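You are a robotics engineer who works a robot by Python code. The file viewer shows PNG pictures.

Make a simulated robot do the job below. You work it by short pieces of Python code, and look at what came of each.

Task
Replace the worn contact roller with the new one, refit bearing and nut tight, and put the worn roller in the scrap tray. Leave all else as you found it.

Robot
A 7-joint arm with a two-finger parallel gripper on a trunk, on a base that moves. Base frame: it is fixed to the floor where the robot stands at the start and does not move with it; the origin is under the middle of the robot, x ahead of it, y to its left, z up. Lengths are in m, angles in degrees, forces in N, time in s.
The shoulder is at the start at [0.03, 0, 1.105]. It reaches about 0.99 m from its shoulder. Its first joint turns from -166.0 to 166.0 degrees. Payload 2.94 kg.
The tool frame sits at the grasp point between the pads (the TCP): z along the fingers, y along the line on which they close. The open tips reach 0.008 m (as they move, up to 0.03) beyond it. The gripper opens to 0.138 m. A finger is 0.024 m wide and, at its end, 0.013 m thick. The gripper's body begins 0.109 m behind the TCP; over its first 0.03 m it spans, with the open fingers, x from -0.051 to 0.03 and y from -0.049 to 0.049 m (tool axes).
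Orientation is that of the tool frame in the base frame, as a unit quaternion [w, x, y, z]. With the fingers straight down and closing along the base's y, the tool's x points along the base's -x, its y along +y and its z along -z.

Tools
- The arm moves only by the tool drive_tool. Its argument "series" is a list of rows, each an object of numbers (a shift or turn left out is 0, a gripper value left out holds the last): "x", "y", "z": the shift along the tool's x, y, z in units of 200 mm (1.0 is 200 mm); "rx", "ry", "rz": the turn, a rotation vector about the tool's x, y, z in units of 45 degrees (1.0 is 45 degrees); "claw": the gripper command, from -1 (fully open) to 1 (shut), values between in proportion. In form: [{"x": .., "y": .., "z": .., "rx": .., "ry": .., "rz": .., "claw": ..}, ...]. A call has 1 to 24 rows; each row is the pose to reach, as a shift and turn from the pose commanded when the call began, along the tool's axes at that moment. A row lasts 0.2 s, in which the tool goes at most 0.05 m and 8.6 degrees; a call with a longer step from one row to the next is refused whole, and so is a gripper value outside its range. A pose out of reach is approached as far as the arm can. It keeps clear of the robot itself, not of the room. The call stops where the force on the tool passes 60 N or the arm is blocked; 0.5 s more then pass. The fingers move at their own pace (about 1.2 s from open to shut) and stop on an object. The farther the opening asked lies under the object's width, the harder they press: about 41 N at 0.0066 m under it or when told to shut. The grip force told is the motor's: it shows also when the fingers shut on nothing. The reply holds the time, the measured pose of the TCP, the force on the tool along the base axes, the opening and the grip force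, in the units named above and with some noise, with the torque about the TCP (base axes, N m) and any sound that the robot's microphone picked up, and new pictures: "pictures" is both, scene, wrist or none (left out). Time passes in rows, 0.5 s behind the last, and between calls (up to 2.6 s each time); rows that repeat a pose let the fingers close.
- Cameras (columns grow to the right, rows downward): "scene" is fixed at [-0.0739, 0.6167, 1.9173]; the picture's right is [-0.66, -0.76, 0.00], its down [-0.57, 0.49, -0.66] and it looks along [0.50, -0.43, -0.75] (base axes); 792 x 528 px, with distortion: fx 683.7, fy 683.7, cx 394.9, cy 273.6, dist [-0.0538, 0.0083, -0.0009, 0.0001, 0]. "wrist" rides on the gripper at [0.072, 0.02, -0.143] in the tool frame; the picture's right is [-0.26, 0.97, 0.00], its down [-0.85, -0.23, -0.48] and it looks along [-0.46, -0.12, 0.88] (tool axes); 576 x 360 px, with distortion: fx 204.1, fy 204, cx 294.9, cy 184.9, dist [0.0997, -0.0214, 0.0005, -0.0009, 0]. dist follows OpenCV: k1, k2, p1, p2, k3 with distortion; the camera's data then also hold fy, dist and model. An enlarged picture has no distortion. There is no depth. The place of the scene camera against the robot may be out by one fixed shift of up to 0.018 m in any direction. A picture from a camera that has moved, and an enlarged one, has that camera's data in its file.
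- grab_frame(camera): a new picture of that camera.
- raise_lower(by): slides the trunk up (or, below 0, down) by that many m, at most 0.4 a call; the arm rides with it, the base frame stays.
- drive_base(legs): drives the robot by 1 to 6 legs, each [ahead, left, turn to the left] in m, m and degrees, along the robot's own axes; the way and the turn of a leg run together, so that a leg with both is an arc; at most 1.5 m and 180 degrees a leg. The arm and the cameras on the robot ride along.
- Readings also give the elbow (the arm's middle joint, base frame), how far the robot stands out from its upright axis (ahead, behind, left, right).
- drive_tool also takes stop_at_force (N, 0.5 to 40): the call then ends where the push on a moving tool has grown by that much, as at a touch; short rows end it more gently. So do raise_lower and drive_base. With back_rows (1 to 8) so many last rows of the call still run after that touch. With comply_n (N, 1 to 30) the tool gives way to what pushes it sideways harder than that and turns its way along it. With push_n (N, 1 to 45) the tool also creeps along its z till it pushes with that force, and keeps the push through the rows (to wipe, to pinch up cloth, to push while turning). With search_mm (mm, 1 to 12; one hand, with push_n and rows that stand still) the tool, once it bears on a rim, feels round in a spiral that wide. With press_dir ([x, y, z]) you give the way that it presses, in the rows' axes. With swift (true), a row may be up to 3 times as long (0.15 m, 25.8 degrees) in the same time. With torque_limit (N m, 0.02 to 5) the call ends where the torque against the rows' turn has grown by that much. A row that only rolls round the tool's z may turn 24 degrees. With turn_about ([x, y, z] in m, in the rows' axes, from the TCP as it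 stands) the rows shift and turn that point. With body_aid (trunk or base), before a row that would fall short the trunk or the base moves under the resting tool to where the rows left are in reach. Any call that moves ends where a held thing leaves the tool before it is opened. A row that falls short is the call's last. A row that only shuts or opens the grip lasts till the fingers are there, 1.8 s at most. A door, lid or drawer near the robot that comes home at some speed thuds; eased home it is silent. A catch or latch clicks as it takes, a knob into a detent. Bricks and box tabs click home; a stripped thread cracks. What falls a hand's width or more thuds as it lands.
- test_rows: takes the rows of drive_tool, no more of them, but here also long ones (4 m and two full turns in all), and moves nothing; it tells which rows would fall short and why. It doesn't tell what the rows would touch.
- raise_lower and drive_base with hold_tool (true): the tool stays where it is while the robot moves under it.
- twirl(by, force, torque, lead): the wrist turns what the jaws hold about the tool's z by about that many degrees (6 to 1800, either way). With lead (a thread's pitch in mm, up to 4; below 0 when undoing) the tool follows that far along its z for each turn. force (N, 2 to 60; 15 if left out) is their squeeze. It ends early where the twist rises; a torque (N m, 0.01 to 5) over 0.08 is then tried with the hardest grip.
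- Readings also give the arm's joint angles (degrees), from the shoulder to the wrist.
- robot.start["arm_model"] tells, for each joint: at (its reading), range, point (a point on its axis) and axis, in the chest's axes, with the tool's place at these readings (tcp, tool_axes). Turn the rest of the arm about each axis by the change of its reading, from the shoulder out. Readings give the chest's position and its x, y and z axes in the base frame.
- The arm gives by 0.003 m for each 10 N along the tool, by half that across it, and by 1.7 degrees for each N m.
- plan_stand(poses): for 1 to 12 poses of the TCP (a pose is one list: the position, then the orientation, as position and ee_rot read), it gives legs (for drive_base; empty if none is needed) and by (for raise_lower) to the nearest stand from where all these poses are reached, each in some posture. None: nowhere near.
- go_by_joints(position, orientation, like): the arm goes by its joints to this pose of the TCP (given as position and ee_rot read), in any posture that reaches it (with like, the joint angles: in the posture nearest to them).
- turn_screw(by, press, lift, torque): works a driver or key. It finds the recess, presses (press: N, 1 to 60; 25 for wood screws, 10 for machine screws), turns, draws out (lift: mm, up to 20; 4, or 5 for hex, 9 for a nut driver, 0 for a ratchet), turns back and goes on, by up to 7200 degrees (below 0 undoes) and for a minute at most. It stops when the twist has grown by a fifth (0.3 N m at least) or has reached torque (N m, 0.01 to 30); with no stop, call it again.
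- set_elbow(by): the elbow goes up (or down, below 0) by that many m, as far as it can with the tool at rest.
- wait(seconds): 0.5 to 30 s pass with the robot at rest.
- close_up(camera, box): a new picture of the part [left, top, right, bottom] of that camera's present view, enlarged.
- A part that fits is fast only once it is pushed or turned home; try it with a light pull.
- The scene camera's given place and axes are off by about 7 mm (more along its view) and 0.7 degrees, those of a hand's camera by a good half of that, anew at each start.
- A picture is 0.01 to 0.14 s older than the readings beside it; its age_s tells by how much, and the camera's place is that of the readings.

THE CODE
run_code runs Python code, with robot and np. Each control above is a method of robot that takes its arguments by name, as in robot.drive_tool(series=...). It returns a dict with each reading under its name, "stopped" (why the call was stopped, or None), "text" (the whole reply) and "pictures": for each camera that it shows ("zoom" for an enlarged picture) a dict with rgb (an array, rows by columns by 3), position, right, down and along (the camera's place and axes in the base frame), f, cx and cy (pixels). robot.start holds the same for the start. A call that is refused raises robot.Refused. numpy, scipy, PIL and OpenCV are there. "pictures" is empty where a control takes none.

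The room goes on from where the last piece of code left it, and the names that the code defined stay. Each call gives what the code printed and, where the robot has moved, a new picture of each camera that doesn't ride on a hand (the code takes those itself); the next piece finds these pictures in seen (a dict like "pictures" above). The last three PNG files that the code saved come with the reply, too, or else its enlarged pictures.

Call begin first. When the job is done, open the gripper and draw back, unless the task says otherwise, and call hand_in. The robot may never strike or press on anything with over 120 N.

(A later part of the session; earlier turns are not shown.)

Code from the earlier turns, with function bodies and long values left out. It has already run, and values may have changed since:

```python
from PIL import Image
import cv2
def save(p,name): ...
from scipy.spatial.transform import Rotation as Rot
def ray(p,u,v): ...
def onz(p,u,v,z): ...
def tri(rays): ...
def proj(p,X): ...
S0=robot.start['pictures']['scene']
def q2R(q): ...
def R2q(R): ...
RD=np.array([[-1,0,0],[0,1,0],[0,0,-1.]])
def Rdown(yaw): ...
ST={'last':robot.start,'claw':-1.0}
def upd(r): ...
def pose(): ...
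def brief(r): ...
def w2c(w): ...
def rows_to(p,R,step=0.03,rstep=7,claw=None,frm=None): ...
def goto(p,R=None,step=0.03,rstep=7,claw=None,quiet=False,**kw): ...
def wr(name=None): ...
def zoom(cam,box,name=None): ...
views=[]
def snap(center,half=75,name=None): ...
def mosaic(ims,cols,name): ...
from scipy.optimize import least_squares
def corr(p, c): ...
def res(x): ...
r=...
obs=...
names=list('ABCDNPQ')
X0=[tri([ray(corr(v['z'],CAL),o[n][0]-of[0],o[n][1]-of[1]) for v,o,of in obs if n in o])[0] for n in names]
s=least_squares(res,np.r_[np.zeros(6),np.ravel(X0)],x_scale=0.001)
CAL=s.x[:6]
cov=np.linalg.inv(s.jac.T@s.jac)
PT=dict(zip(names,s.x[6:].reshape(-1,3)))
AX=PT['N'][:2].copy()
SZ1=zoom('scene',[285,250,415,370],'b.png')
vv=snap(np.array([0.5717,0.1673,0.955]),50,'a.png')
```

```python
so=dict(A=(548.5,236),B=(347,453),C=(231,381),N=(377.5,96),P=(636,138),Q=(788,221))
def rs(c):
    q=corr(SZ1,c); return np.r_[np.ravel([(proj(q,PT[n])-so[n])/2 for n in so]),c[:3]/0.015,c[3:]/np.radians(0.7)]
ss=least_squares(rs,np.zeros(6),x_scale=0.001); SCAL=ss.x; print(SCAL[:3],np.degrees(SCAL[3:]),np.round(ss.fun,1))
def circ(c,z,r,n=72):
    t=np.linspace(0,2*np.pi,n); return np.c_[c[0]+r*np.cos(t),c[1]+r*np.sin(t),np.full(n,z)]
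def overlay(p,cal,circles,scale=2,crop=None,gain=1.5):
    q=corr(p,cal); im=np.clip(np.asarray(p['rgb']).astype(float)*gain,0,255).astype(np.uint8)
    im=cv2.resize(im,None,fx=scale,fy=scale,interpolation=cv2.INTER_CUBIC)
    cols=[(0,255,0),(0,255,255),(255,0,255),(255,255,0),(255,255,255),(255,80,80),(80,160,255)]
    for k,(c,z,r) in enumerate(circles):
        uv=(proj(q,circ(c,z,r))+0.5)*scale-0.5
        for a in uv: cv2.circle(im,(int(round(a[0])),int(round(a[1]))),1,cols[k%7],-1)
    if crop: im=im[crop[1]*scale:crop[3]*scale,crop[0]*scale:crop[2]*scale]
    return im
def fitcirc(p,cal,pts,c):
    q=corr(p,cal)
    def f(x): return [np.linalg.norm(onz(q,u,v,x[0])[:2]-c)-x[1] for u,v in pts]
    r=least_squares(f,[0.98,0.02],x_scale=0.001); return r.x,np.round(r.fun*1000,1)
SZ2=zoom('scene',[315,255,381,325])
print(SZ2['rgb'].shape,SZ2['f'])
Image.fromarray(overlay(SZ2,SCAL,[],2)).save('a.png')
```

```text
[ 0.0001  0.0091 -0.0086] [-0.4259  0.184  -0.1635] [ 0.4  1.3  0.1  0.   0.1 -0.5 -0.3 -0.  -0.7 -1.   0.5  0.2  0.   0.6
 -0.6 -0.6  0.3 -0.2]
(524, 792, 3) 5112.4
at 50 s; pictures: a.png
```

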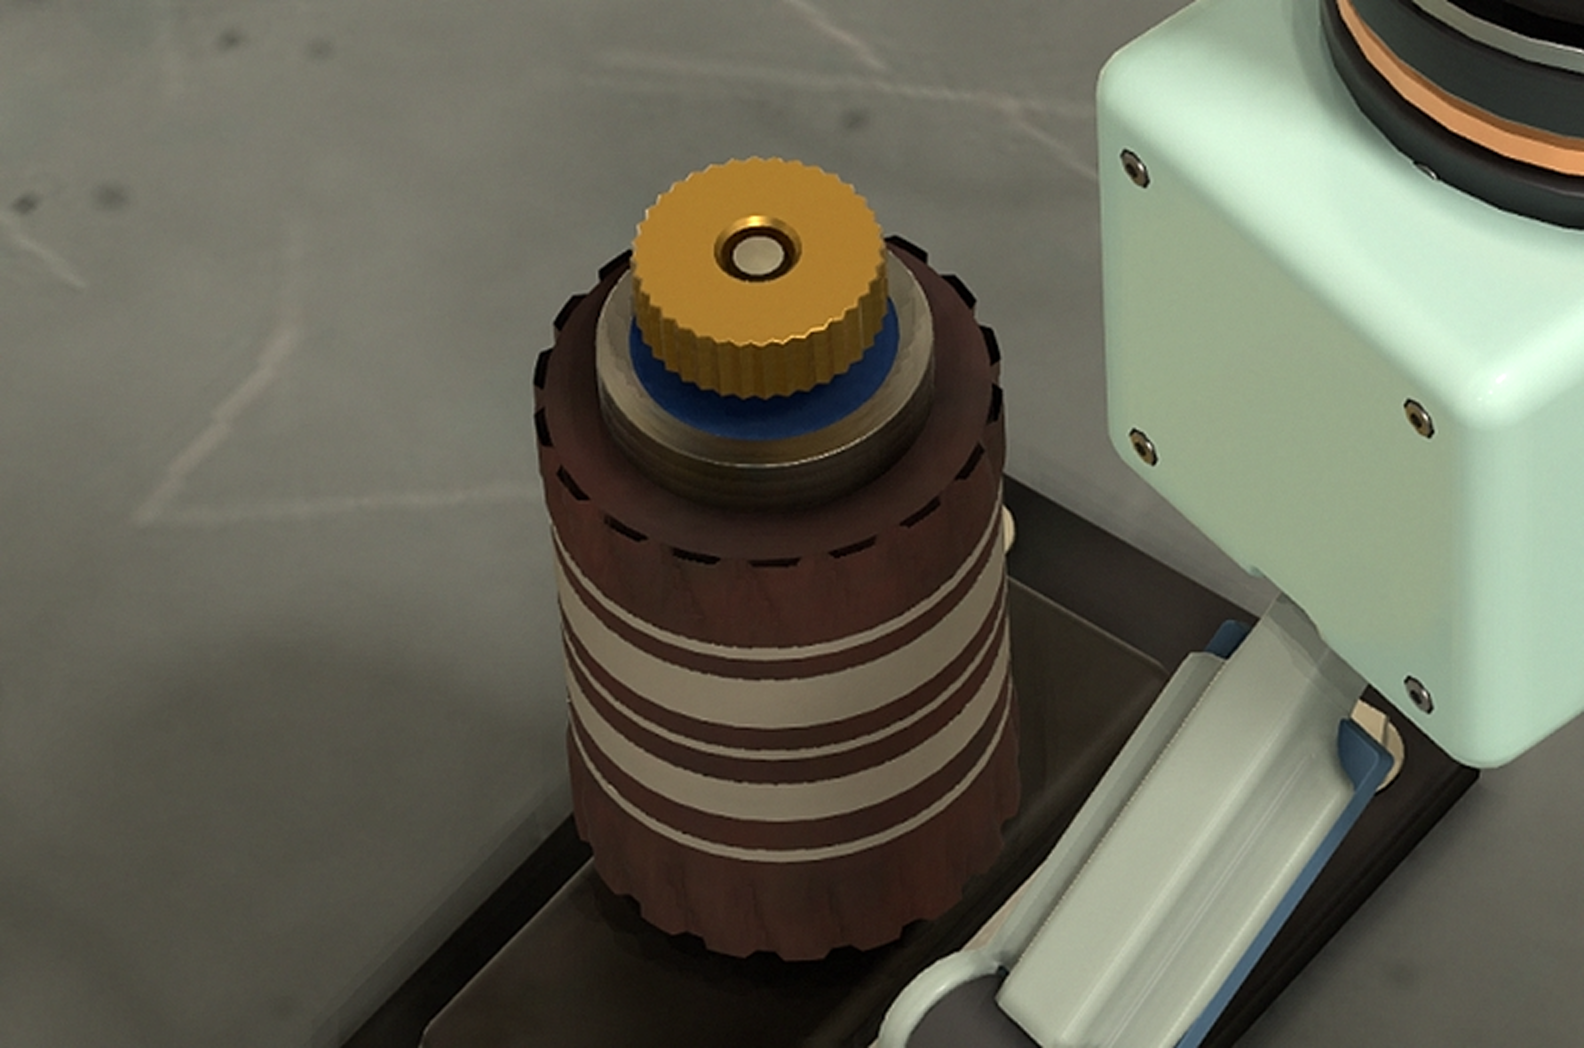

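```python
def h2(pts): return [((u+0.5)/2-0.5,(v+0.5)/2-0.5) for u,v in pts]
q=corr(SZ2,SCAL); print(proj(q,PT['N'])*2+0.5)
print('nut top',fitcirc(SZ2,SCAL,h2([(632,255),(886,248),(760,156),(762,345),(670,185),(850,185),(680,322),(845,320)]),AX))
def front(p,cal,uv,r,c=AX):
    o,d=ray(corr(p,cal),*uv); a=d[:2]@d[:2]; b=2*(o[:2]-c)@d[:2]; cc=(o[:2]-c)@(o[:2]-c)-r*r
    t=(-b-np.sqrt(b*b-4*a*cc))/2/a; return o+t*d
print('brg top',fitcirc(SZ2,SCAL,h2([(596,345),(934,340),(765,466),(650,432),(880,430)]),AX))
print('roller top',fitcirc(SZ2,SCAL,h2([(533,385),(1002,385),(775,567),(625,540),(920,527),(905,238),(610,258)]),AX))
for nm,uv,r_ in [('nut bot',(762,398),0.015),('brg bot',(770,510),0.02),('roller bot',(795,960),0.028)]:
    print(nm,front(SZ2,SCAL,h2([uv])[0],r_))
```

```text
[756.0047 255.7192]
nut top (array([1.0069, 0.0149]), array([-0.3,  0.6,  0. ,  0. , -0.1,  0. , -0.8,  0.6]))
brg top (array([0.9911, 0.0201]), array([-0.3,  0.4,  0. , -0.6,  0.5]))
roller top (array([0.9819, 0.0284]), array([-0.4, -0.1, -0.4,  0.1,  0.6,  0.1,  0.1]))
nut bot [0.5597 0.1764 0.9975]
brg bot [0.5557 0.1793 0.9828]
roller bot [0.5498 0.1848 0.9051]
at 50 s; pictures: none, as the robot has not moved
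```

```python
goto((0.42,0.167,1.10),Rdown(0),quiet=True)
Sq=corr(S0,SCAL)
print('board',[onz(Sq,*uv,0.872) for uv in [(461,218),(500,236),(440,303),(401,283)]])
print('new',onz(Sq,443,168,0.932))
print('tray',[onz(Sq,*uv,0.90) for uv in [(261,335),(340,385),(284,447),(202,390)]])
nv=[]
NEW=onz(Sq,443,168,0.932)
for d,yaw in [((-0.14,0.0,0.10),0),((-0.06,0.0,0.09),0),((0,0,0.09),0),((0,0,0.09),-90)]:
    goto(NEW+d,Rdown(yaw)); upd(robot.wait(seconds=0.5)); nv.append(snap(NEW-[0,0,0.02],55))
mosaic([v['z']['rgb'] for v in nv],2,'a.png')
```

```text
board [array([ 0.6267, -0.1876,  0.872 ]), array([ 0.5335, -0.2124,  0.872 ]), array([0.4845, 0.01  , 0.872 ]), array([0.5727, 0.034 , 0.872 ])]
new [ 0.7243 -0.2216  0.932 ]
tray [array([0.6285, 0.3264, 0.9   ]), array([0.4503, 0.282 , 0.9   ]), array([0.4171, 0.4232, 0.9   ]), array([0.5972, 0.4692, 0.9   ])]
t 55.1 pos [ 0.5863 -0.2201  1.029 ] yaw 0.2 zax [-0.008 -0.002 -1.   ] F [0.1, 0.2, -0.2] M [-0.03, -0.01, 0.02] w 0.1378 ff 0.1 stop None
t 56.8 pos [ 0.6645 -0.2232  1.0223] yaw 0.2 zax [ 0.004  0.    -1.   ] F [0.3, -0.4, -0.9] M [0.02, 0.02, -0.04] w 0.1378 ff 0.1 stop None
t 58.0 pos [ 0.6815 -0.2202  1.0239] yaw 0.2 zax [ 0.006  0.002 -1.   ] F [0.6, 0.0, 0.0] M [0.03, 0.03, 0.03] w 0.1378 ff 0.1 stop None
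t 59.1 pos [ 0.6823 -0.2209  1.0241] yaw -3.6 zax [ 0.008  -0.0002 -1.    ] F [-0.4, -0.4, -0.6] M [-0.02, 0.0, 0.02] w 0.1378 ff 0.1 stop None
at 60 s; pictures: scene, a.png
```

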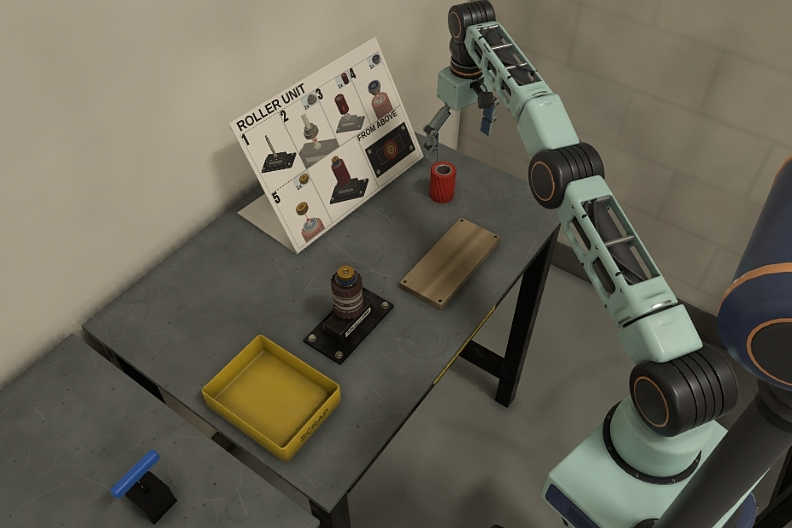

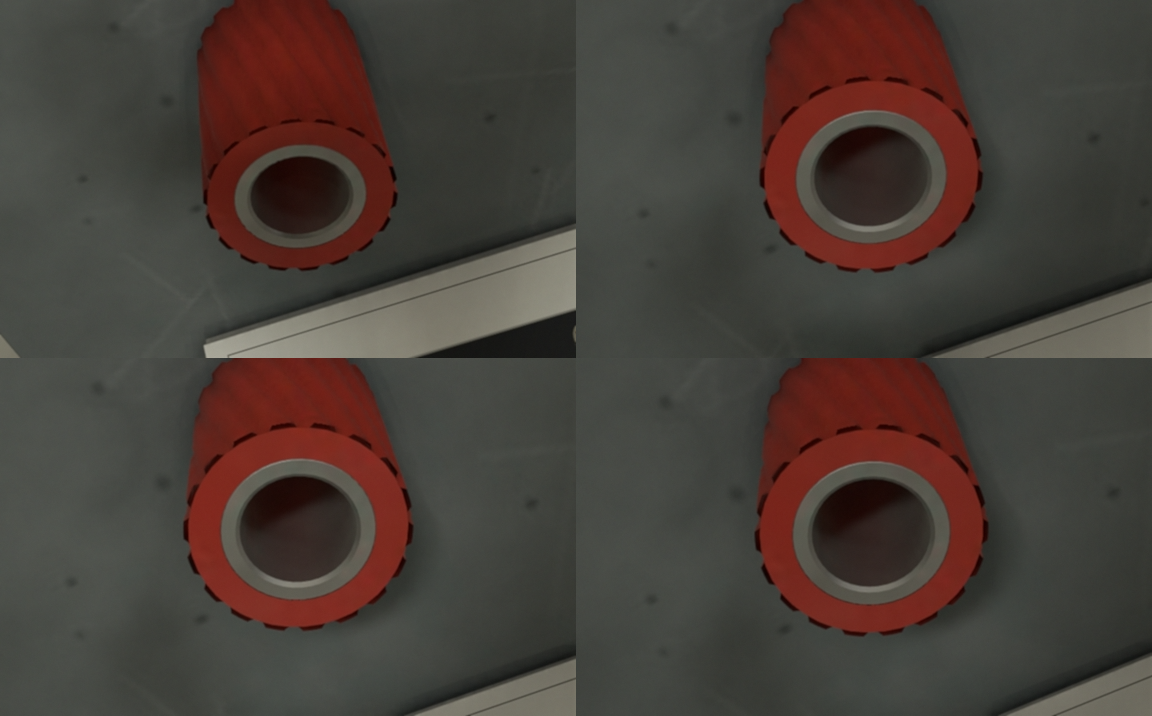

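```python
print(ST['last']['text'])
r=goto((0.52,-0.10,1.10),Rdown(0))
qd=R2q(Rdown(0))
poses=[[0.724,-0.222,0.92]+qd,[0.724,-0.222,1.08]+qd,[0.572,0.167,1.15]+qd,[0.572,0.167,0.95]+qd,[0.52,0.375,0.93]+qd,[0.52,0.375,1.12]+qd,[0.55,-0.08,0.9]+qd]
r=robot.plan_stand(poses=[[float(a) for a in p] for p in poses]); print(r['text'])
z=zoom('scene',[400,280,792,528],'a.png')
```

```text
time_s: 59.6
position: [0.6821, -0.221, 1.0241]
ee_rot: [0.004, 0.031, 1.0, 0.0]
wrist_force: [0.0, -0.1, 0.3]
mean force: [-0.27, -0.15, 0.14]
moment: [0.01, -0.02, 0.02]
grip_width: 0.1378
finger_force: 0.1
joint angles: [19.2, 67.3, 4.1, 14.2, -3.8, 98.1, -14.7]
elbow: [0.3555, -0.11, 1.2107]
trunk travel left (down, up): [-0.325, 0.129]
robot x, y, heading: [0.0029, 0.002, 0.0]
stands out: [0.733, 0.283, 0.283, 0.314]
chest position: [-0.001, 0.0001, 1.1026]
chest axes: [[1.0, 0.0, 0.0], [0.0, 1.0, 0.0], [0.0, 0.0, 1.0]]
t 61.9 pos [ 0.5195 -0.1009  1.0992] yaw -0.2 zax [-0.002  0.    -1.   ] F [-0.1, 0.2, -0.5] M [0.04, 0.02, 0.0] w 0.1378 ff 0.0 stop None
legs: [[0.225, 0.0, 0.0]]
by: 0.0
at 62 s; pictures: scene, a.png
```

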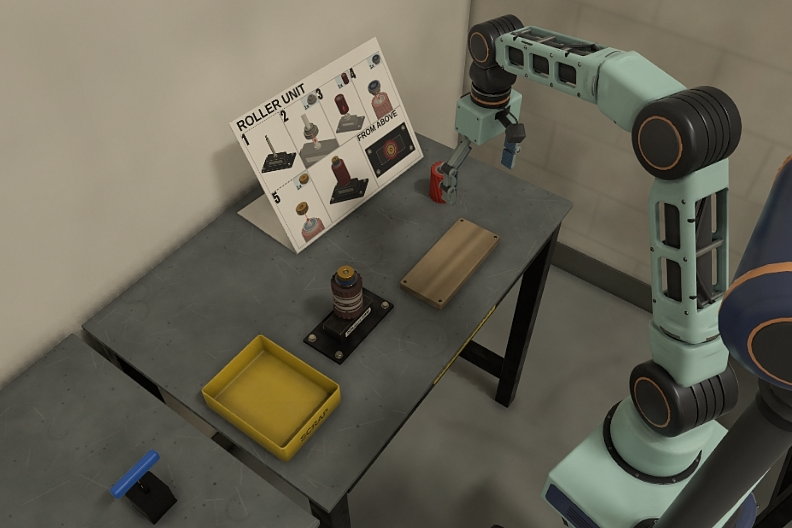

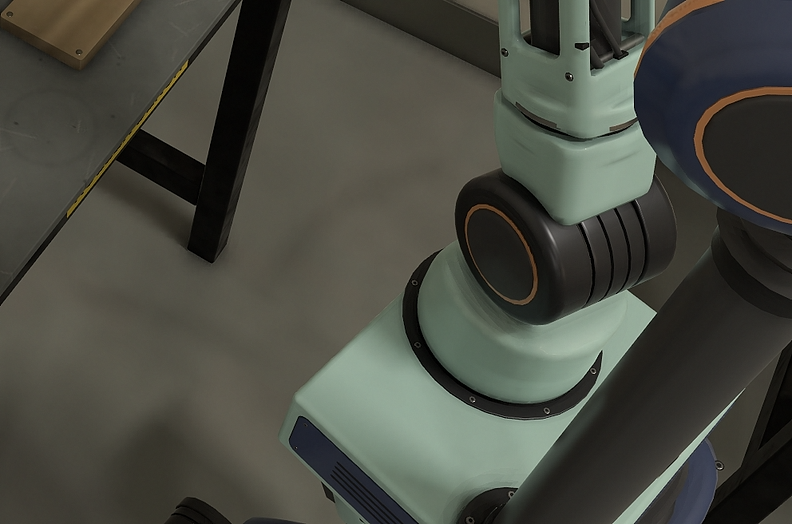

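```python
z=zoom('scene',[425,300,505,390],'a.png')
goto((0.45,-0.05,1.12),Rdown(0))
r=upd(robot.drive_base(legs=[[0.13,0,0]])); print(r['text'])
p,R=pose()
for tgt in [(0.724,-0.222,1.08),(0.724,-0.222,0.92),(0.52,0.375,0.93),(0.572,0.167,1.17)]:
    print(tgt,robot.test_rows(series=rows_to(tgt,Rdown(0),step=0.1))['text'])
```

```text
t 62.9 pos [ 0.4506 -0.0499  1.1185] yaw 0.2 zax [ 0.    -0.002 -1.   ] F [-0.3, 0.0, -0.8] M [0.01, 0.0, -0.01] w 0.1378 ff 0.0 stop None
time_s: 64.0
position: [0.5842, -0.0498, 1.1175]
ee_rot: [-0.003, -0.003, 1.0, 0.002]
wrist_force: [0.1, -0.3, 0.1]
moment: [-0.02, 0.11, 0.01]
grip_width: 0.1378
finger_force: 0.1
joint angles: [15.7, 7.3, 9.6, 99.1, -1.2, 74.1, -6.1]
elbow: [0.2387, -0.0156, 1.4595]
trunk travel left (down, up): [-0.323, 0.13]
robot x, y, heading: [0.1366, 0.0027, 0.0]
stands out: [0.504, 0.283, 0.283, 0.283]
chest position: [0.1337, 0.0006, 1.1022]
chest axes: [[1.0, 0.001, -0.0021], [-0.001, 1.0, 0.0], [0.0021, 0.0, 1.0]]
(0.724, -0.222, 1.08) every row is in reach
(0.724, -0.222, 0.92) every row is in reach
(0.52, 0.375, 0.93) every row is in reach
(0.572, 0.167, 1.17) every row is in reach
at 64 s; pictures: scene, a.png
```

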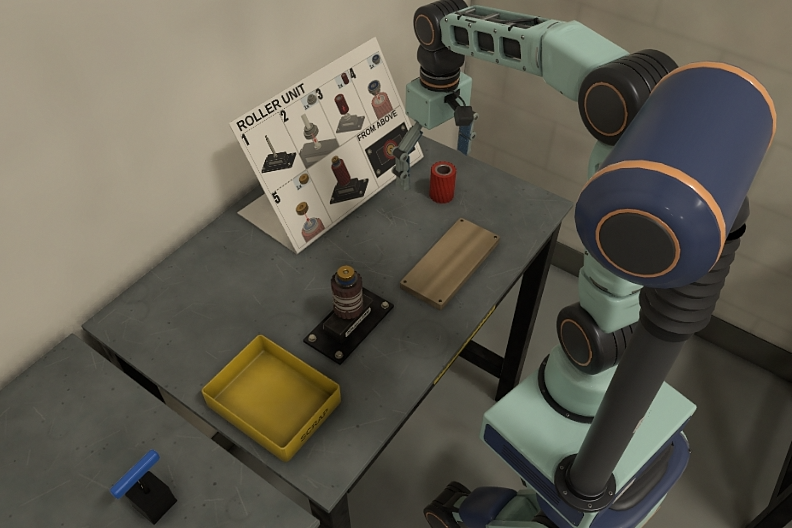

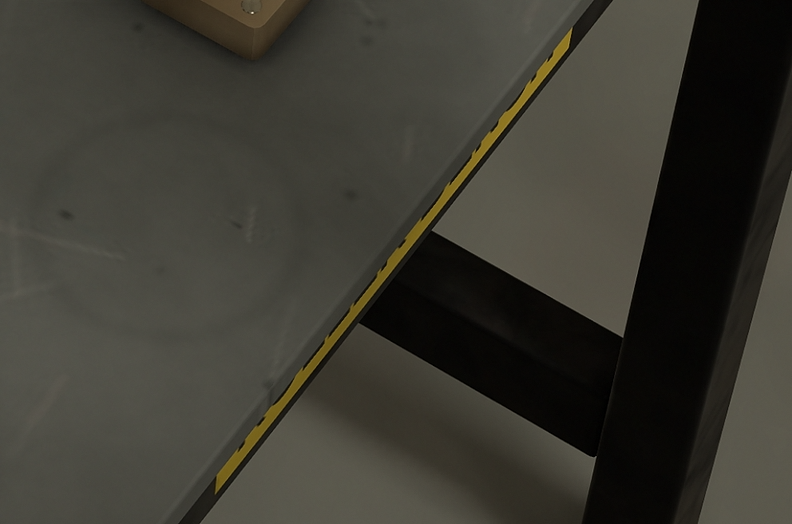

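```python
def grip(w=None,c=None,n=1):
    c=w2c(w) if c is None else c
    r=upd(robot.drive_tool(series=[dict(claw=float(c))]*n)); return r
def fine(p,R,n=3,tol=0.0003,rtol=0.12,quiet=False):
    for i in range(n):
        p0,R0=pose()
        if np.linalg.norm(p0-p)<tol and np.degrees(Rot.from_matrix(R0.T@R).magnitude())<rtol: break
        rows=rows_to(p,R,0.02,5)
        r=upd(robot.drive_tool(series=rows+[rows[-1]]))
    if not quiet: brief(ST['last'])
def down(dz,f=3,step=0.002,**kw):
    n=min(24,max(1,int(np.ceil(abs(dz)/step))))
    p,R=pose()
    rows=rows_to(p-[0,0,dz],R,step=abs(dz)/n*1.0001)
    r=upd(robot.drive_tool(series=rows,stop_at_force=f,**kw)); brief(r); return r
def mf(t=0.6):
    r=upd(robot.wait(seconds=t)); return np.array(r['mean force'])
goto((0.555,-0.089,0.96),Rdown(0))
r=grip(c=1); brief(r)
goto((0.555,-0.089,0.92),Rdown(0)); fine(np.array((0.555,-0.089,0.915)),Rdown(0))
r=down(0.025,3,0.0012); print(r['text']); print(mf(),pose()[0])
wr('a.png')
```

```text
t 65.5 pos [ 0.5529 -0.0907  0.9614] yaw -0.2 zax [ 0.002 -0.004 -1.   ] F [0.9, -0.3, -0.5] M [-0.02, -0.01, 0.0] w 0.1378 ff 0.2 stop None
t 67.1 pos [ 0.5527 -0.0905  0.9618] yaw -0.2 zax [ 0.002 -0.004 -1.   ] F [0.4, -0.5, -0.5] M [-0.04, 0.0, -0.03] w 0.0 ff 32.7 stop None
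t 68.0 pos [ 0.5542 -0.0881  0.9201] yaw 0.2 zax [-0.004  0.002 -1.   ] F [-0.9, 0.4, 0.4] M [-0.05, -0.02, 0.01] w 0.0 ff 32.2 stop None
t 69.8 pos [ 0.5548 -0.0893  0.9157] yaw 0.3 zax [ 0.004 -0.002 -1.   ] F [0.4, 0.4, 0.0] M [-0.01, -0.01, 0.02] w 0.0 ff 32.3 stop None
t 74.3 pos [ 0.5552 -0.0901  0.8941] yaw 0.3 zax [ 0.004 -0.002 -1.   ] F [0.0, 0.0, 1.0] M [0.0, 0.01, 0.01] w 0.0 ff 32.7 stop stopped in row 20: the force on the tool changed by as much as was asked; the commanded pose now lies on the row's line, as far along as the tool got
time_s: 74.3
position: [0.5552, -0.0901, 0.8941]
ee_rot: [0.002, -0.003, 1.0, -0.001]
wrist_force: [0.0, 0.0, 1.0]
moment: [0.0, 0.01, 0.01]
grip_width: 0.0
finger_force: 32.7
joint angles: [17.8, 21.7, 5.6, 121.4, -3.6, 36.9, -9.9]
elbow: [0.3157, -0.0465, 1.4265]
joints allow a turn about the tool's z of: [240.0, -210.0]
trunk travel left (down, up): [-0.323, 0.13]
robot x, y, heading: [0.1364, 0.0027, 0.0]
stands out: [0.474, 0.283, 0.283, 0.283]
chest position: [0.1302, -0.0006, 1.1034]
chest axes: [[1.0, 0.001, 0.0], [-0.001, 1.0, 0.0], [0.0, 0.0, 1.0]]
stopped in row 20: the force on the tool changed by as much as was asked; the commanded pose now lies on the row's line, as far along as the tool got
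[0.11 0.14 0.6 ] [ 0.5552 -0.0901  0.8941]
at 75 s; pictures: scene, a.png
```

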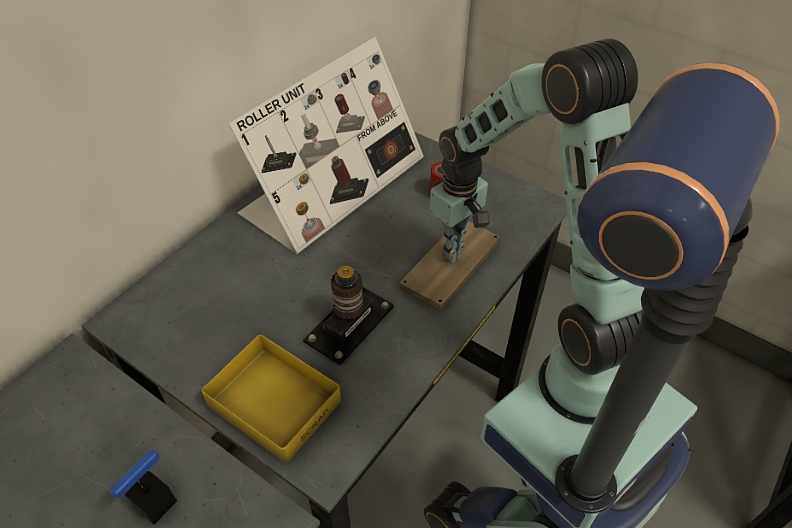

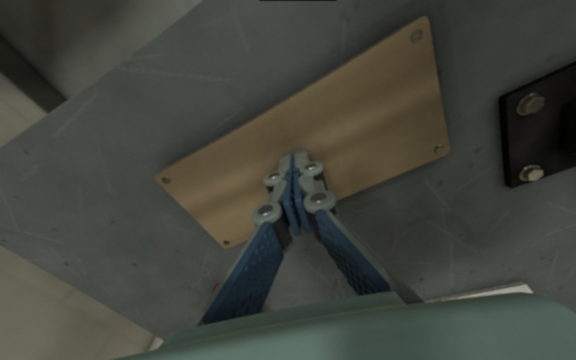

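```python
ZC=zoom('wrist',[245,130,345,250],'a.png')
touch={0:0.8941}
for w_ in (0.028,0.038,0.056,0.138):
    goto((0.555,-0.089,0.905),Rdown(0),quiet=True)
    r=grip(w_); print('w',w_,r['grip_width'])
    r=down(0.03 if w_>0.1 else 0.018,2.5,0.001); f=mf(); print(f,pose()[0]); touch[w_]=pose()[0][2]
    if w_==0.028: ZG28=zoom('wrist',[235,120,355,250],'b.png')
    if w_==0.138 and not r['stopped']:
        r=down(0.012,2.5,0.001); f=mf(); print(f,pose()[0]); touch[w_]=pose()[0][2]
goto((0.555,-0.089,0.95),Rdown(0))
print(touch)
```

```text
w 0.028 0.0282
t 78.7 pos [ 0.5551 -0.09    0.8979] yaw -0.3 zax [-0.002  0.002 -1.   ] F [0.4, -0.6, 0.4] M [0.0, -0.01, 0.03] w 0.0282 ff 0.1 stop stopped in row 9: the force on the tool changed by as much as was asked; the commanded pose now lies on the row's line, as far along as the tool got
[ 0.06 -0.05  0.31] [ 0.5551 -0.09    0.8979]
w 0.038 0.0377
t 82.9 pos [ 0.5554 -0.0881  0.8972] yaw 0.2 zax [ 0.004 -0.004 -1.   ] F [0.7, -0.1, 0.5] M [0.04, 0.0, 0.0] w 0.0377 ff 0.1 stop stopped in row 10: the force on the tool changed by as much as was asked; the commanded pose now lies on the row's line, as far along as the tool got
[0.24 0.   0.59] [ 0.5554 -0.0881  0.8972]
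w 0.056 0.0555
t 87.4 pos [ 0.5544 -0.089   0.8985] yaw -0.2 zax [-0.002  0.004 -1.   ] F [0.8, 0.5, -0.3] M [-0.04, -0.02, -0.04] w 0.0559 ff 0.1 stop stopped in row 11: the force on the tool changed by as much as was asked; the commanded pose now lies on the row's line, as far along as the tool got
[-0.17  0.1   0.32] [ 0.5544 -0.089   0.8985]
w 0.138 0.1376
t 94.8 pos [ 0.5545 -0.0891  0.8773] yaw 0.1 zax [-0.002  0.002 -1.   ] F [-0.8, 0.2, 0.2] M [-0.06, 0.01, 0.01] w 0.1381 ff 0.1 stop stopped in row 24: the force on the tool changed by as much as was asked; the commanded pose now lies on the row's line, as far along as the tool got
[0.03 0.51 0.69] [ 0.5546 -0.0892  0.8773]
t 96.5 pos [ 0.5547 -0.0885  0.9503] yaw -0.0 zax [ 0.004  0.002 -1.   ] F [0.4, 0.4, -0.3] M [0.0, 0.01, -0.04] w 0.1376 ff 0.0 stop None
{0: 0.8941, 0.028: np.float64(0.8979), 0.038: np.float64(0.8972), 0.056: np.float64(0.8985), 0.138: np.float64(0.8773)}
at 96 s; pictures: scene, a.png, b.png
```

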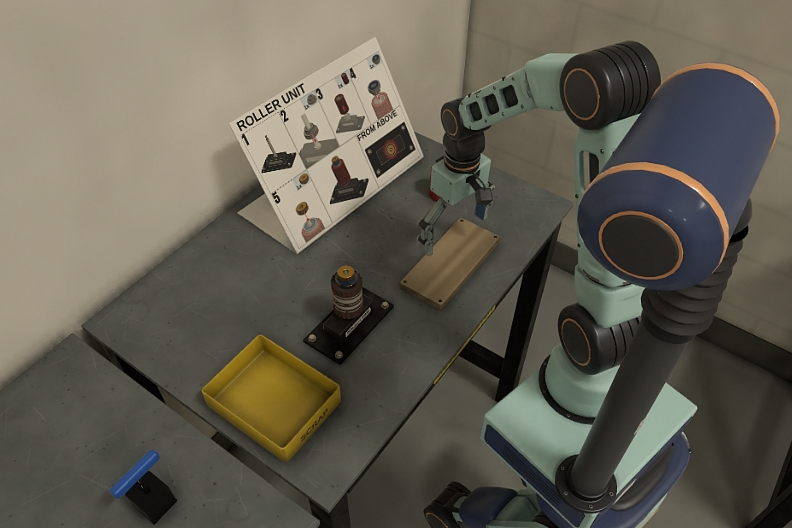

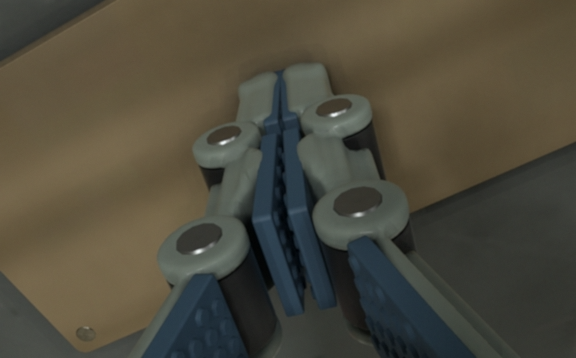

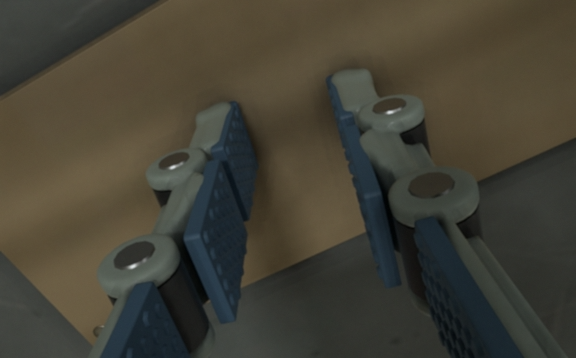

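```python
TIP=0.0287; ZB=0.8693
def topdown(p,c,z,half=0.02,res=0.0001,cal=None):
    q=corr(p,CAL if cal is None else cal); n=int(round(half/res))
    g=np.arange(-n,n+1)*res
    # picture up = +x, left = +y
    Y,X=np.meshgrid(-g,-g); P=np.stack([c[0]+X,c[1]+Y,np.full_like(X,z)],-1).reshape(-1,3)
    uv=proj(q,P).reshape(2*n+1,2*n+1,2).astype(np.float32)
    return cv2.remap(np.asarray(p['rgb']).astype(np.uint8),uv[...,0],uv[...,1],cv2.INTER_CUBIC)
from scipy.ndimage import map_coordinates, gaussian_filter
from scipy.optimize import minimize
def symc(im,r0,r1,res=0.0001,start=(0,0),search=0.004):
    # centre of best radial symmetry; returns offset (dx,dy) in m
    a=gaussian_filter(im.astype(float),(1.5,1.5,0)); n=(a.shape[0]-1)/2
    rr=np.arange(r0,r1,0.0002)/res; tt=np.linspace(0,2*np.pi,60,endpoint=False)
    def cost(d):
        r_=n-d[0]/res+np.outer(rr,np.cos(tt)); c_=n-d[1]/res+np.outer(rr,np.sin(tt))
        v=np.stack([map_coordinates(a[...,k],[r_,c_],order=1,mode='nearest') for k in range(3)])
        return np.abs(v-np.median(v,axis=2,keepdims=True)).mean()
    gs=np.arange(-search,search+1e-9,0.0005)
    b=min(((cost((start[0]+x,start[1]+y)),start[0]+x,start[1]+y) for x in gs for y in gs))
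    r=minimize(lambda d:cost(d/1000),np.array(b[1:])*1000,method='Nelder-Mead',options=dict(xatol=0.01,fatol=1e-3,initial_simplex=np.array(b[1:])*1000+np.array([[0,0],[.3,0],[0,.3]])))
    return r.x/1000
def mark(im,d,rs,res=0.0001):
    im=np.clip(im*1.4,0,255).astype(np.uint8).copy(); n=(im.shape[0]-1)/2
    c=(int(round(n-d[1]/res)),int(round(n-d[0]/res)))
    for r_ in rs: cv2.circle(im,c,int(round(r_/res)),(0,255,0),1)
    cv2.drawMarker(im,c,(0,255,0),cv2.MARKER_CROSS,8,1); return im
goto((0.555,-0.089,1.08),Rdown(0),quiet=True); grip(0.075)
goto((AX[0],AX[1],1.08),Rdown(0),quiet=True)
nutv=[];ims=[]
for yaw in (0,-90,90,180):
    goto((AX[0],AX[1],1.06),Rdown(yaw),quiet=True) if yaw!=90 else (goto((AX[0],AX[1],1.06),Rdown(0),quiet=True),goto((AX[0],AX[1],1.06),Rdown(90),quiet=True))
    fine(np.r_[AX,1.06],Rdown(yaw)); upd(robot.wait(seconds=0.5))
    v=snap(np.r_[AX,1.004],50); nutv.append(v)
    im=topdown(v['z'],AX,1.004); d=symc(im,0.001,0.0135); print(yaw,AX+d); ims.append(mark(im,d,[0.015,0.005]))
goto((AX[0],AX[1],1.06),Rdown(90),quiet=True); goto((AX[0],AX[1],1.06),Rdown(0))
mosaic(ims,2,'a.png')
```

```text
t 103.4 pos [0.5712 0.1654 1.0605] yaw 0.0 zax [ 0.002  -0.01   -0.9999] F [-0.1, 1.1, 0.1] M [-0.01, -0.02, 0.0] w 0.0751 ff 0.1 stop None
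0 [0.5721 0.1677]
t 108.8 pos [0.5712 0.1672 1.06  ] yaw -89.7 zax [ 0.0043 -0.0042 -1.    ] F [-0.2, -0.6, -0.1] M [-0.01, -0.04, 0.05] w 0.0751 ff 0.0 stop None
-90 [0.5709 0.1668]
t 116.5 pos [0.5706 0.1687 1.0597] yaw 90.2 zax [-0.      0.0028 -1.    ] F [-0.3, 0.4, 0.4] M [0.0, -0.03, -0.02] w 0.0751 ff 0.0 stop None
90 [0.5709 0.168 ]
t 121.7 pos [0.5718 0.1677 1.0601] yaw -180.0 zax [ 0.    -0.002 -1.   ] F [0.4, -0.8, -0.5] M [0.0, -0.02, -0.01] w 0.0751 ff 0.1 stop None
180 [0.5698 0.1678]
t 128.0 pos [0.5716 0.1673 1.0603] yaw -0.1 zax [-0.002  0.004 -1.   ] F [0.3, -0.7, -0.6] M [-0.03, -0.03, 0.04] w 0.0751 ff 0.1 stop None
at 128 s; pictures: scene, a.png
```

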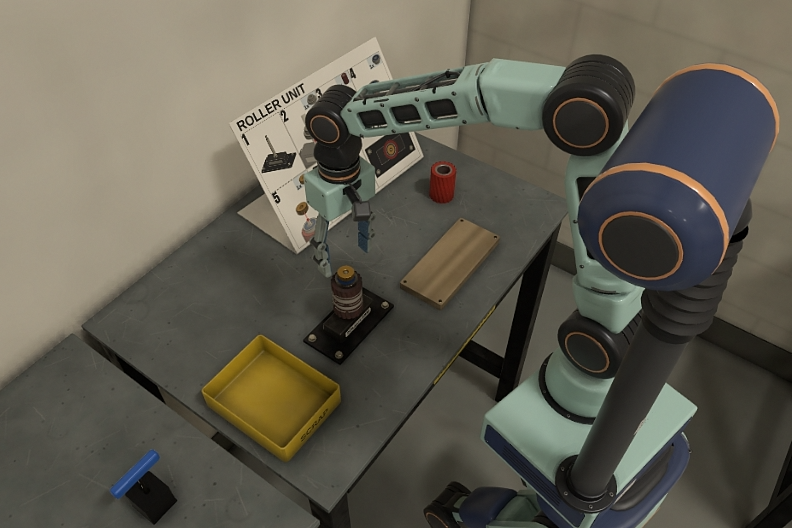

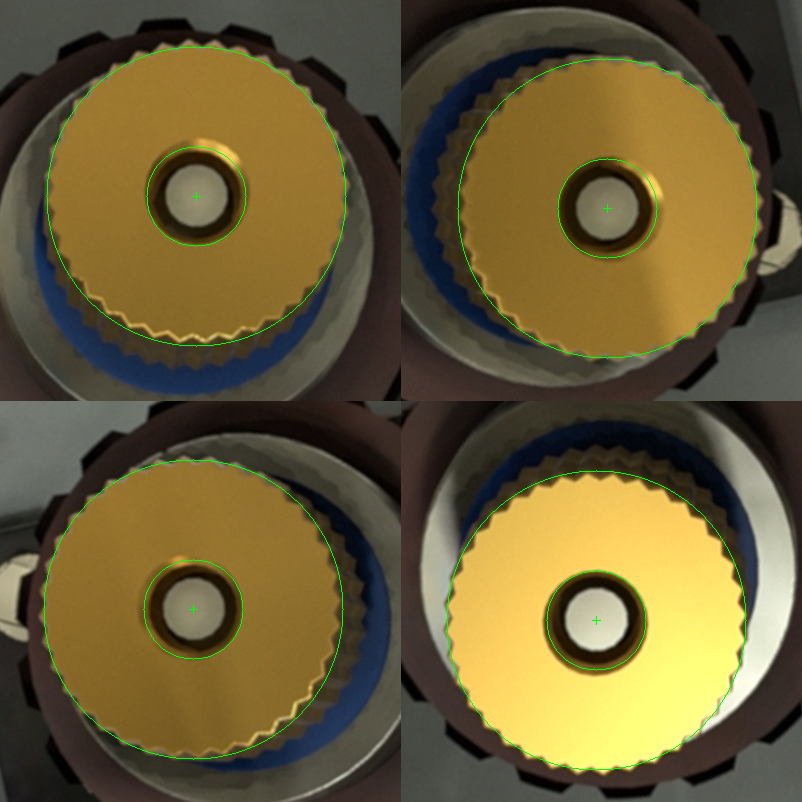

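```python
AX=np.array([0.5709,0.1676])
def rel(d=(0,0,0),rv=(0,0,0),n=1,hold=0,**kw):
    # d, rv in base axes
    p,R=pose(); dd=R.T@np.asarray(d,float); rr=R.T@np.asarray(rv,float)
    rows=[dict(x=float(dd[0]*s/0.2),y=float(dd[1]*s/0.2),z=float(dd[2]*s/0.2),rx=float(rr[0]*s/45),ry=float(rr[1]*s/45),rz=float(rr[2]*s/45)) for s in np.arange(1,n+1)/n]
    return upd(robot.drive_tool(series=rows+[rows[-1]]*hold,**kw))
def st():
    p,R=pose(); print(p,'rv',np.round(Rot.from_matrix(R@RD.T).as_rotvec(degrees=True),2),ST['last']['joint angles'])
st()
for i in range(3): rel(); st()
for i in range(4): rel((0.0005,0,0)); st()
for i in range(4): rel((-0.0005,0,0)); st()
for i in range(4): rel((0,0.0005,0)); st()
for i in range(4): rel((0,-0.0005,0)); st()
```

```text
[0.5716 0.1673 1.0603] rv [ 0.23  0.11 -0.11] [-5.6, 12.7, 18.9, 102.4, -4.2, 65.6, 26.1]
[0.5714 0.1674 1.0602] rv [0.23 0.11 0.  ] [-5.6, 12.7, 18.9, 102.4, -4.2, 65.6, 26.0]
[0.5714 0.1674 1.0602] rv [0.23 0.11 0.  ] [-5.6, 12.7, 18.9, 102.4, -4.2, 65.6, 25.9]
[0.5714 0.1674 1.0602] rv [0.23 0.11 0.  ] [-5.6, 12.7, 18.9, 102.4, -4.2, 65.6, 25.9]
[0.5714 0.1674 1.0602] rv [0.23 0.11 0.  ] [-5.6, 12.7, 18.9, 102.4, -4.2, 65.6, 25.9]
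[0.5729 0.1662 1.0613] rv [0.23 0.11 0.  ] [-5.6, 12.9, 18.9, 102.2, -4.3, 65.7, 25.9]
[0.5729 0.1661 1.0613] rv [0.23 0.11 0.  ] [-5.6, 12.9, 18.9, 102.1, -4.3, 65.7, 25.9]
[0.5728 0.1661 1.0613] rv [0.23 0.11 0.  ] [-5.6, 12.9, 18.9, 102.2, -4.3, 65.7, 25.9]
[0.5728 0.1662 1.0613] rv [0.23 0.11 0.  ] [-5.6, 12.9, 18.9, 102.2, -4.3, 65.7, 25.9]
[0.5728 0.1661 1.0613] rv [0.23 0.11 0.  ] [-5.6, 12.9, 18.9, 102.2, -4.3, 65.7, 25.9]
[0.5707 0.1668 1.0608] rv [0.23 0.11 0.  ] [-5.5, 12.8, 18.9, 102.3, -4.2, 65.6, 25.8]
[0.5696 0.1664 1.0619] rv [0.23 0.11 0.  ] [-5.6, 12.7, 18.9, 102.4, -4.2, 65.6, 25.8]
[0.5696 0.1664 1.0619] rv [0.23 0.11 0.  ] [-5.6, 12.7, 18.9, 102.4, -4.2, 65.6, 25.9]
[0.5705 0.1683 1.0605] rv [0.23 0.11 0.  ] [-5.8, 12.8, 18.9, 102.3, -4.3, 65.6, 26.1]
[0.5705 0.1682 1.0605] rv [0.23 0.11 0.  ] [-5.8, 12.8, 18.9, 102.3, -4.3, 65.6, 26.1]
[0.5715 0.1688 1.0615] rv [0.23 0.11 0.  ] [-5.8, 12.9, 19.0, 102.2, -4.3, 65.7, 26.2]
[0.5709 0.1681 1.0624] rv [0.23 0.11 0.  ] [-5.8, 12.7, 18.9, 102.4, -4.2, 65.6, 26.1]
[0.5708 0.1677 1.0617] rv [0.23 0.11 0.  ] [-5.7, 12.8, 18.9, 102.3, -4.3, 65.6, 26.0]
[0.5708 0.1677 1.0617] rv [0.23 0.11 0.  ] [-5.7, 12.8, 18.9, 102.3, -4.3, 65.6, 26.0]
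[0.5703 0.1657 1.0605] rv [0.23 0.11 0.  ] [-5.6, 12.7, 18.9, 102.4, -4.2, 65.6, 25.9]
at 135 s; pictures: scene
```

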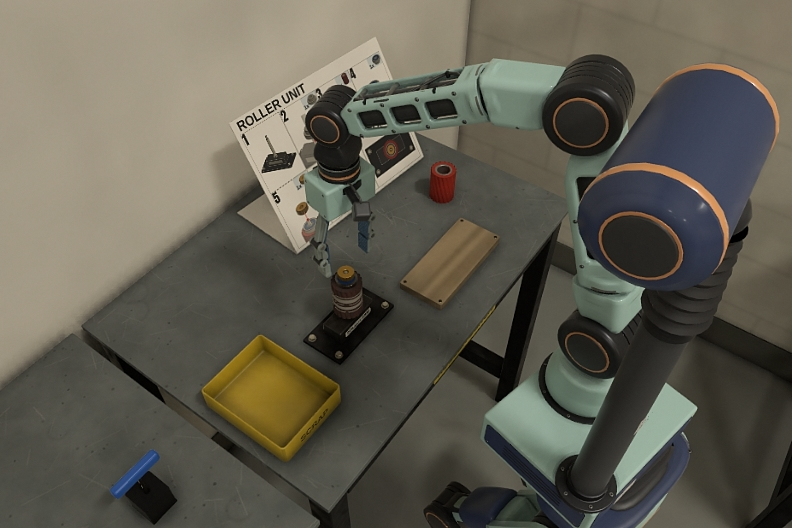

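```python
grip(c=1)
goto(np.r_[AX,1.04],Rdown(0))
r=down(0.018,2.5,0.001); print(mf(),pose()[0]); ZNT=pose()[0][2]-0.0248; print('nut top',ZNT)
goto(np.r_[AX,1.055],Rdown(0)); grip(0.046)
goto(np.r_[AX,ZNT+TIP+0.004],Rdown(0),step=0.01)
zoom('wrist',[235,110,355,230],'a.png'); zoom('scene',[305,225,391,305],'b.png')
```

```text
t 136.6 pos [0.5706 0.1685 1.042 ] yaw -0.0 zax [ 0.   -0.01 -1.  ] F [0.4, 0.2, -0.2] M [0.0, 0.02, 0.0] w 0.0 ff 32.6 stop None
t 139.7 pos [0.5715 0.1689 1.0293] yaw -0.0 zax [ 0.   -0.01 -1.  ] F [-0.9, 0.2, 0.0] M [0.02, -0.01, -0.01] w 0.0 ff 32.7 stop stopped in row 13: the force on the tool changed by as much as was asked; the commanded pose now lies on the row's line, as far along as the tool got
[-0.24 -0.11  0.08] [0.5715 0.1689 1.0293]
nut top 1.0045000000000002
t 140.9 pos [0.5702 0.1669 1.0552] yaw -0.0 zax [ 0.002  0.006 -1.   ] F [0.7, 0.0, 0.4] M [0.01, 0.05, 0.0] w 0.0 ff 32.0 stop None
t 142.4 pos [0.5732 0.1675 1.0375] yaw 0.0 zax [-0.002  0.004 -1.   ] F [-0.4, -1.0, 0.3] M [0.0, 0.04, 0.02] w 0.0454 ff 0.2 stop None
at 142 s; pictures: scene, a.png, b.png
```

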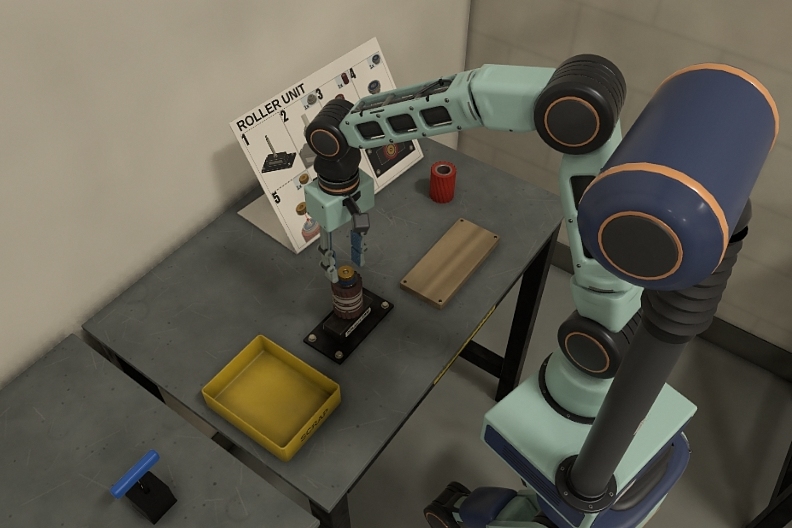

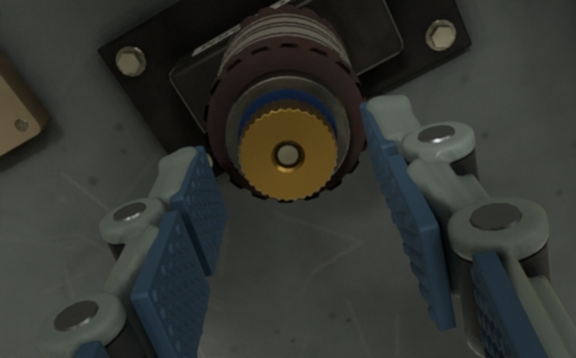

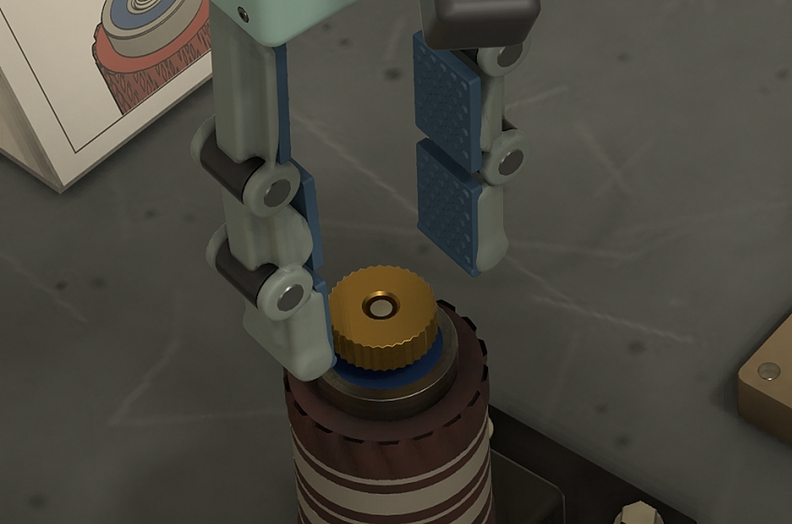

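```python
CMD={'p':None,'R':None,'n':0}
def sync():
    CMD['p'],CMD['R']=pose(); CMD['n']=1
def blend():
    p,R=pose(); CMD['n']+=1; k=max(1/CMD['n'],0.15)
    CMD['p']=CMD['p']+k*(p-CMD['p'])
    CMD['R']=CMD['R']@Rot.from_rotvec(k*Rot.from_matrix(CMD['R'].T@R).as_rotvec()).as_matrix()
def go(p,R=None,step=0.025,rstep=7,quiet=False,free=True,hold=0,claw=None,**kw):
    p=np.asarray(p,float)
    if R is None: R=CMD['R']
    while True:
        rows=rows_to(p,R,step,rstep,claw,frm=(CMD['p'],CMD['R']))
        rows=rows+[rows[-1]]*hold
        more=len(rows)>24; rows=rows[:24]
        r=upd(robot.drive_tool(series=rows,**kw))
        if r['stopped'] or 'short' in r['text']:
            sync(); break
        l=rows[-1]
        CMD['p']=CMD['p']+CMD['R']@np.array([l['x'],l['y'],l['z']])*0.2
        CMD['R']=CMD['R']@Rot.from_rotvec(np.array([l['rx'],l['ry'],l['rz']])*45,degrees=True).as_matrix()
        if not more:
            if free: blend()
            break
    if not quiet: brief(r)
    extra=[l for l in r['text'].split('\n') if ('sound' in l or 'short' in l or 'heard' in l)]
    if extra: print(extra)
    return r
sync()
R0=Rdown(0)
for z in (1.045,1.038,1.045,1.036,1.030): go(np.r_[AX,z],R0,step=0.01)
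r=go(np.r_[AX,1.021],R0,step=0.002,stop_at_force=4)
F0=mf(); print(F0,CMD)
for w_ in (0.034,0.029,0.026):
    r=grip(w_); print(w_,r['grip_width'],r['finger_force'],mf()-F0,pose()[0],ST['last']['moment'])
zoom('wrist',[235,110,355,230],'a.png'); zoom('scene',[305,225,391,305],'b.png')
```

```text
t 143.1 pos [0.569  0.1667 1.0451] yaw -0.0 zax [ 0.    -0.008 -1.   ] F [-0.1, -0.5, 0.1] M [0.0, 0.03, -0.01] w 0.0454 ff 0.2 stop None
t 143.8 pos [0.571  0.168  1.0385] yaw 0.1 zax [ 0.004 -0.002 -1.   ] F [-1.1, -1.0, 0.3] M [-0.01, 0.04, 0.01] w 0.0453 ff 0.0 stop None
t 144.2 pos [0.5708 0.1691 1.0463] yaw 0.1 zax [ 0.006  0.    -1.   ] F [-0.3, -0.6, 0.4] M [0.03, -0.02, -0.01] w 0.0456 ff 0.4 stop None
t 144.9 pos [0.5712 0.1669 1.0351] yaw -0.0 zax [-0.01   -0.002  -0.9999] F [-0.1, 0.2, 0.2] M [0.02, -0.01, 0.01] w 0.0456 ff 0.3 stop None
t 145.5 pos [0.5709 0.1667 1.0306] yaw 0.0 zax [-0.004  0.004 -1.   ] F [0.9, -0.6, -0.2] M [0.01, 0.03, 0.03] w 0.045 ff 0.1 stop None
t 146.8 pos [0.5698 0.166  1.0201] yaw 0.0 zax [-0.002  0.004 -1.   ] F [-0.4, 0.4, -0.5] M [0.04, 0.0, -0.01] w 0.0456 ff 0.3 stop None
[ 0.05  0.04 -0.04] {'p': array([0.5707, 0.1674, 1.0209]), 'R': array([[-1.    ,  0.    , -0.0003],
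       [-0.    ,  1.    ,  0.0006],
       [ 0.0003,  0.0006, -1.    ]]), 'n': 7}
0.034 0.0347 0.1 [-0.2  -0.29  0.42] [0.5696 0.166  1.0202] [-0.01, 0.01, 0.0]
0.029 0.0294 0.1 [-0.28 -0.54 -0.05] [0.5696 0.1658 1.0201] [-0.01, 0.01, -0.01]
0.026 0.0291 15.2 [ 0.29 -2.83  0.21] [0.5697 0.1657 1.02  ] [-0.1, -0.04, 0.02]
at 151 s; pictures: scene, a.png, b.png
```

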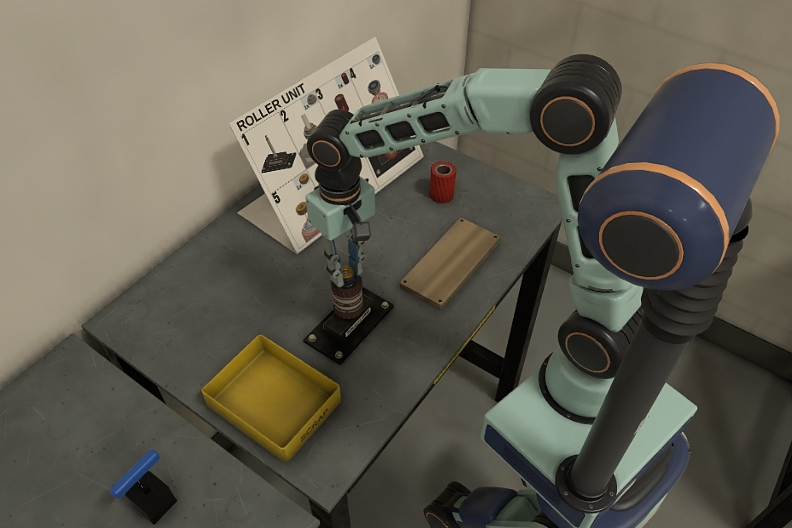

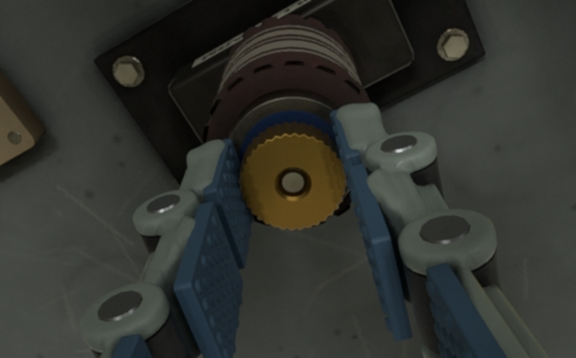

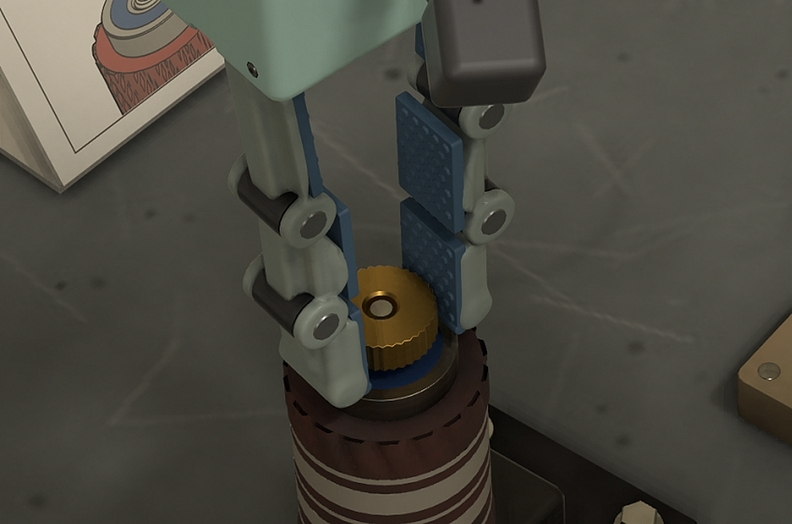

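```python
v=snap(np.r_[AX,1.004],50); im=topdown(v['z'],AX,1.006); d=symc(im,0.001,0.012); print('vision',AX+d, pose()[0])
def tipp():
    p,R=pose(); return p+R[:,2]*0.022
for dy in (-0.0005,-0.001,-0.0015,-0.001,0,0.0005,0):
    go(np.r_[AX+[0,dy],1.021],R0,quiet=True,free=False); f=mf()-F0
    v=snap(np.r_[AX,1.004],50); im=topdown(v['z'],AX,1.006); d=symc(im,0.001,0.012,search=0.003)
    print(dy,f,tipp(),ST['last']['finger_force'],ST['last']['grip_width'],'vision',AX+d)
```

```text
vision [0.571  0.1677] [0.5697 0.1657 1.02  ]
-0.0005 [ 0.32 -0.11 -0.33] [0.5698 0.1656 0.998 ] 14.5 0.0291 vision [0.5709 0.1676]
-0.001 [ 0.01 -0.27 -0.02] [0.5698 0.1656 0.998 ] 15.1 0.0291 vision [0.571  0.1676]
-0.0015 [0.13 0.36 0.09] [0.5698 0.1656 0.998 ] 14.8 0.0291 vision [0.571  0.1677]
-0.001 [-0.07 -0.34  0.02] [0.5697 0.1656 0.998 ] 14.8 0.0291 vision [0.571  0.1677]
0 [ 1.8  -0.96  0.14] [0.5697 0.1656 0.998 ] 14.7 0.0291 vision [0.571  0.1677]
0.0005 [ 0.92 -2.99  0.39] [0.5697 0.1656 0.998 ] 15.1 0.0291 vision [0.5709 0.1677]
0 [ 1.2  -3.15  0.43] [0.5697 0.1656 0.998 ] 14.7 0.0291 vision [0.5709 0.1677]
at 158 s; pictures: scene, 256_zoom.png, 260_zoom.png, 264_zoom.png
```

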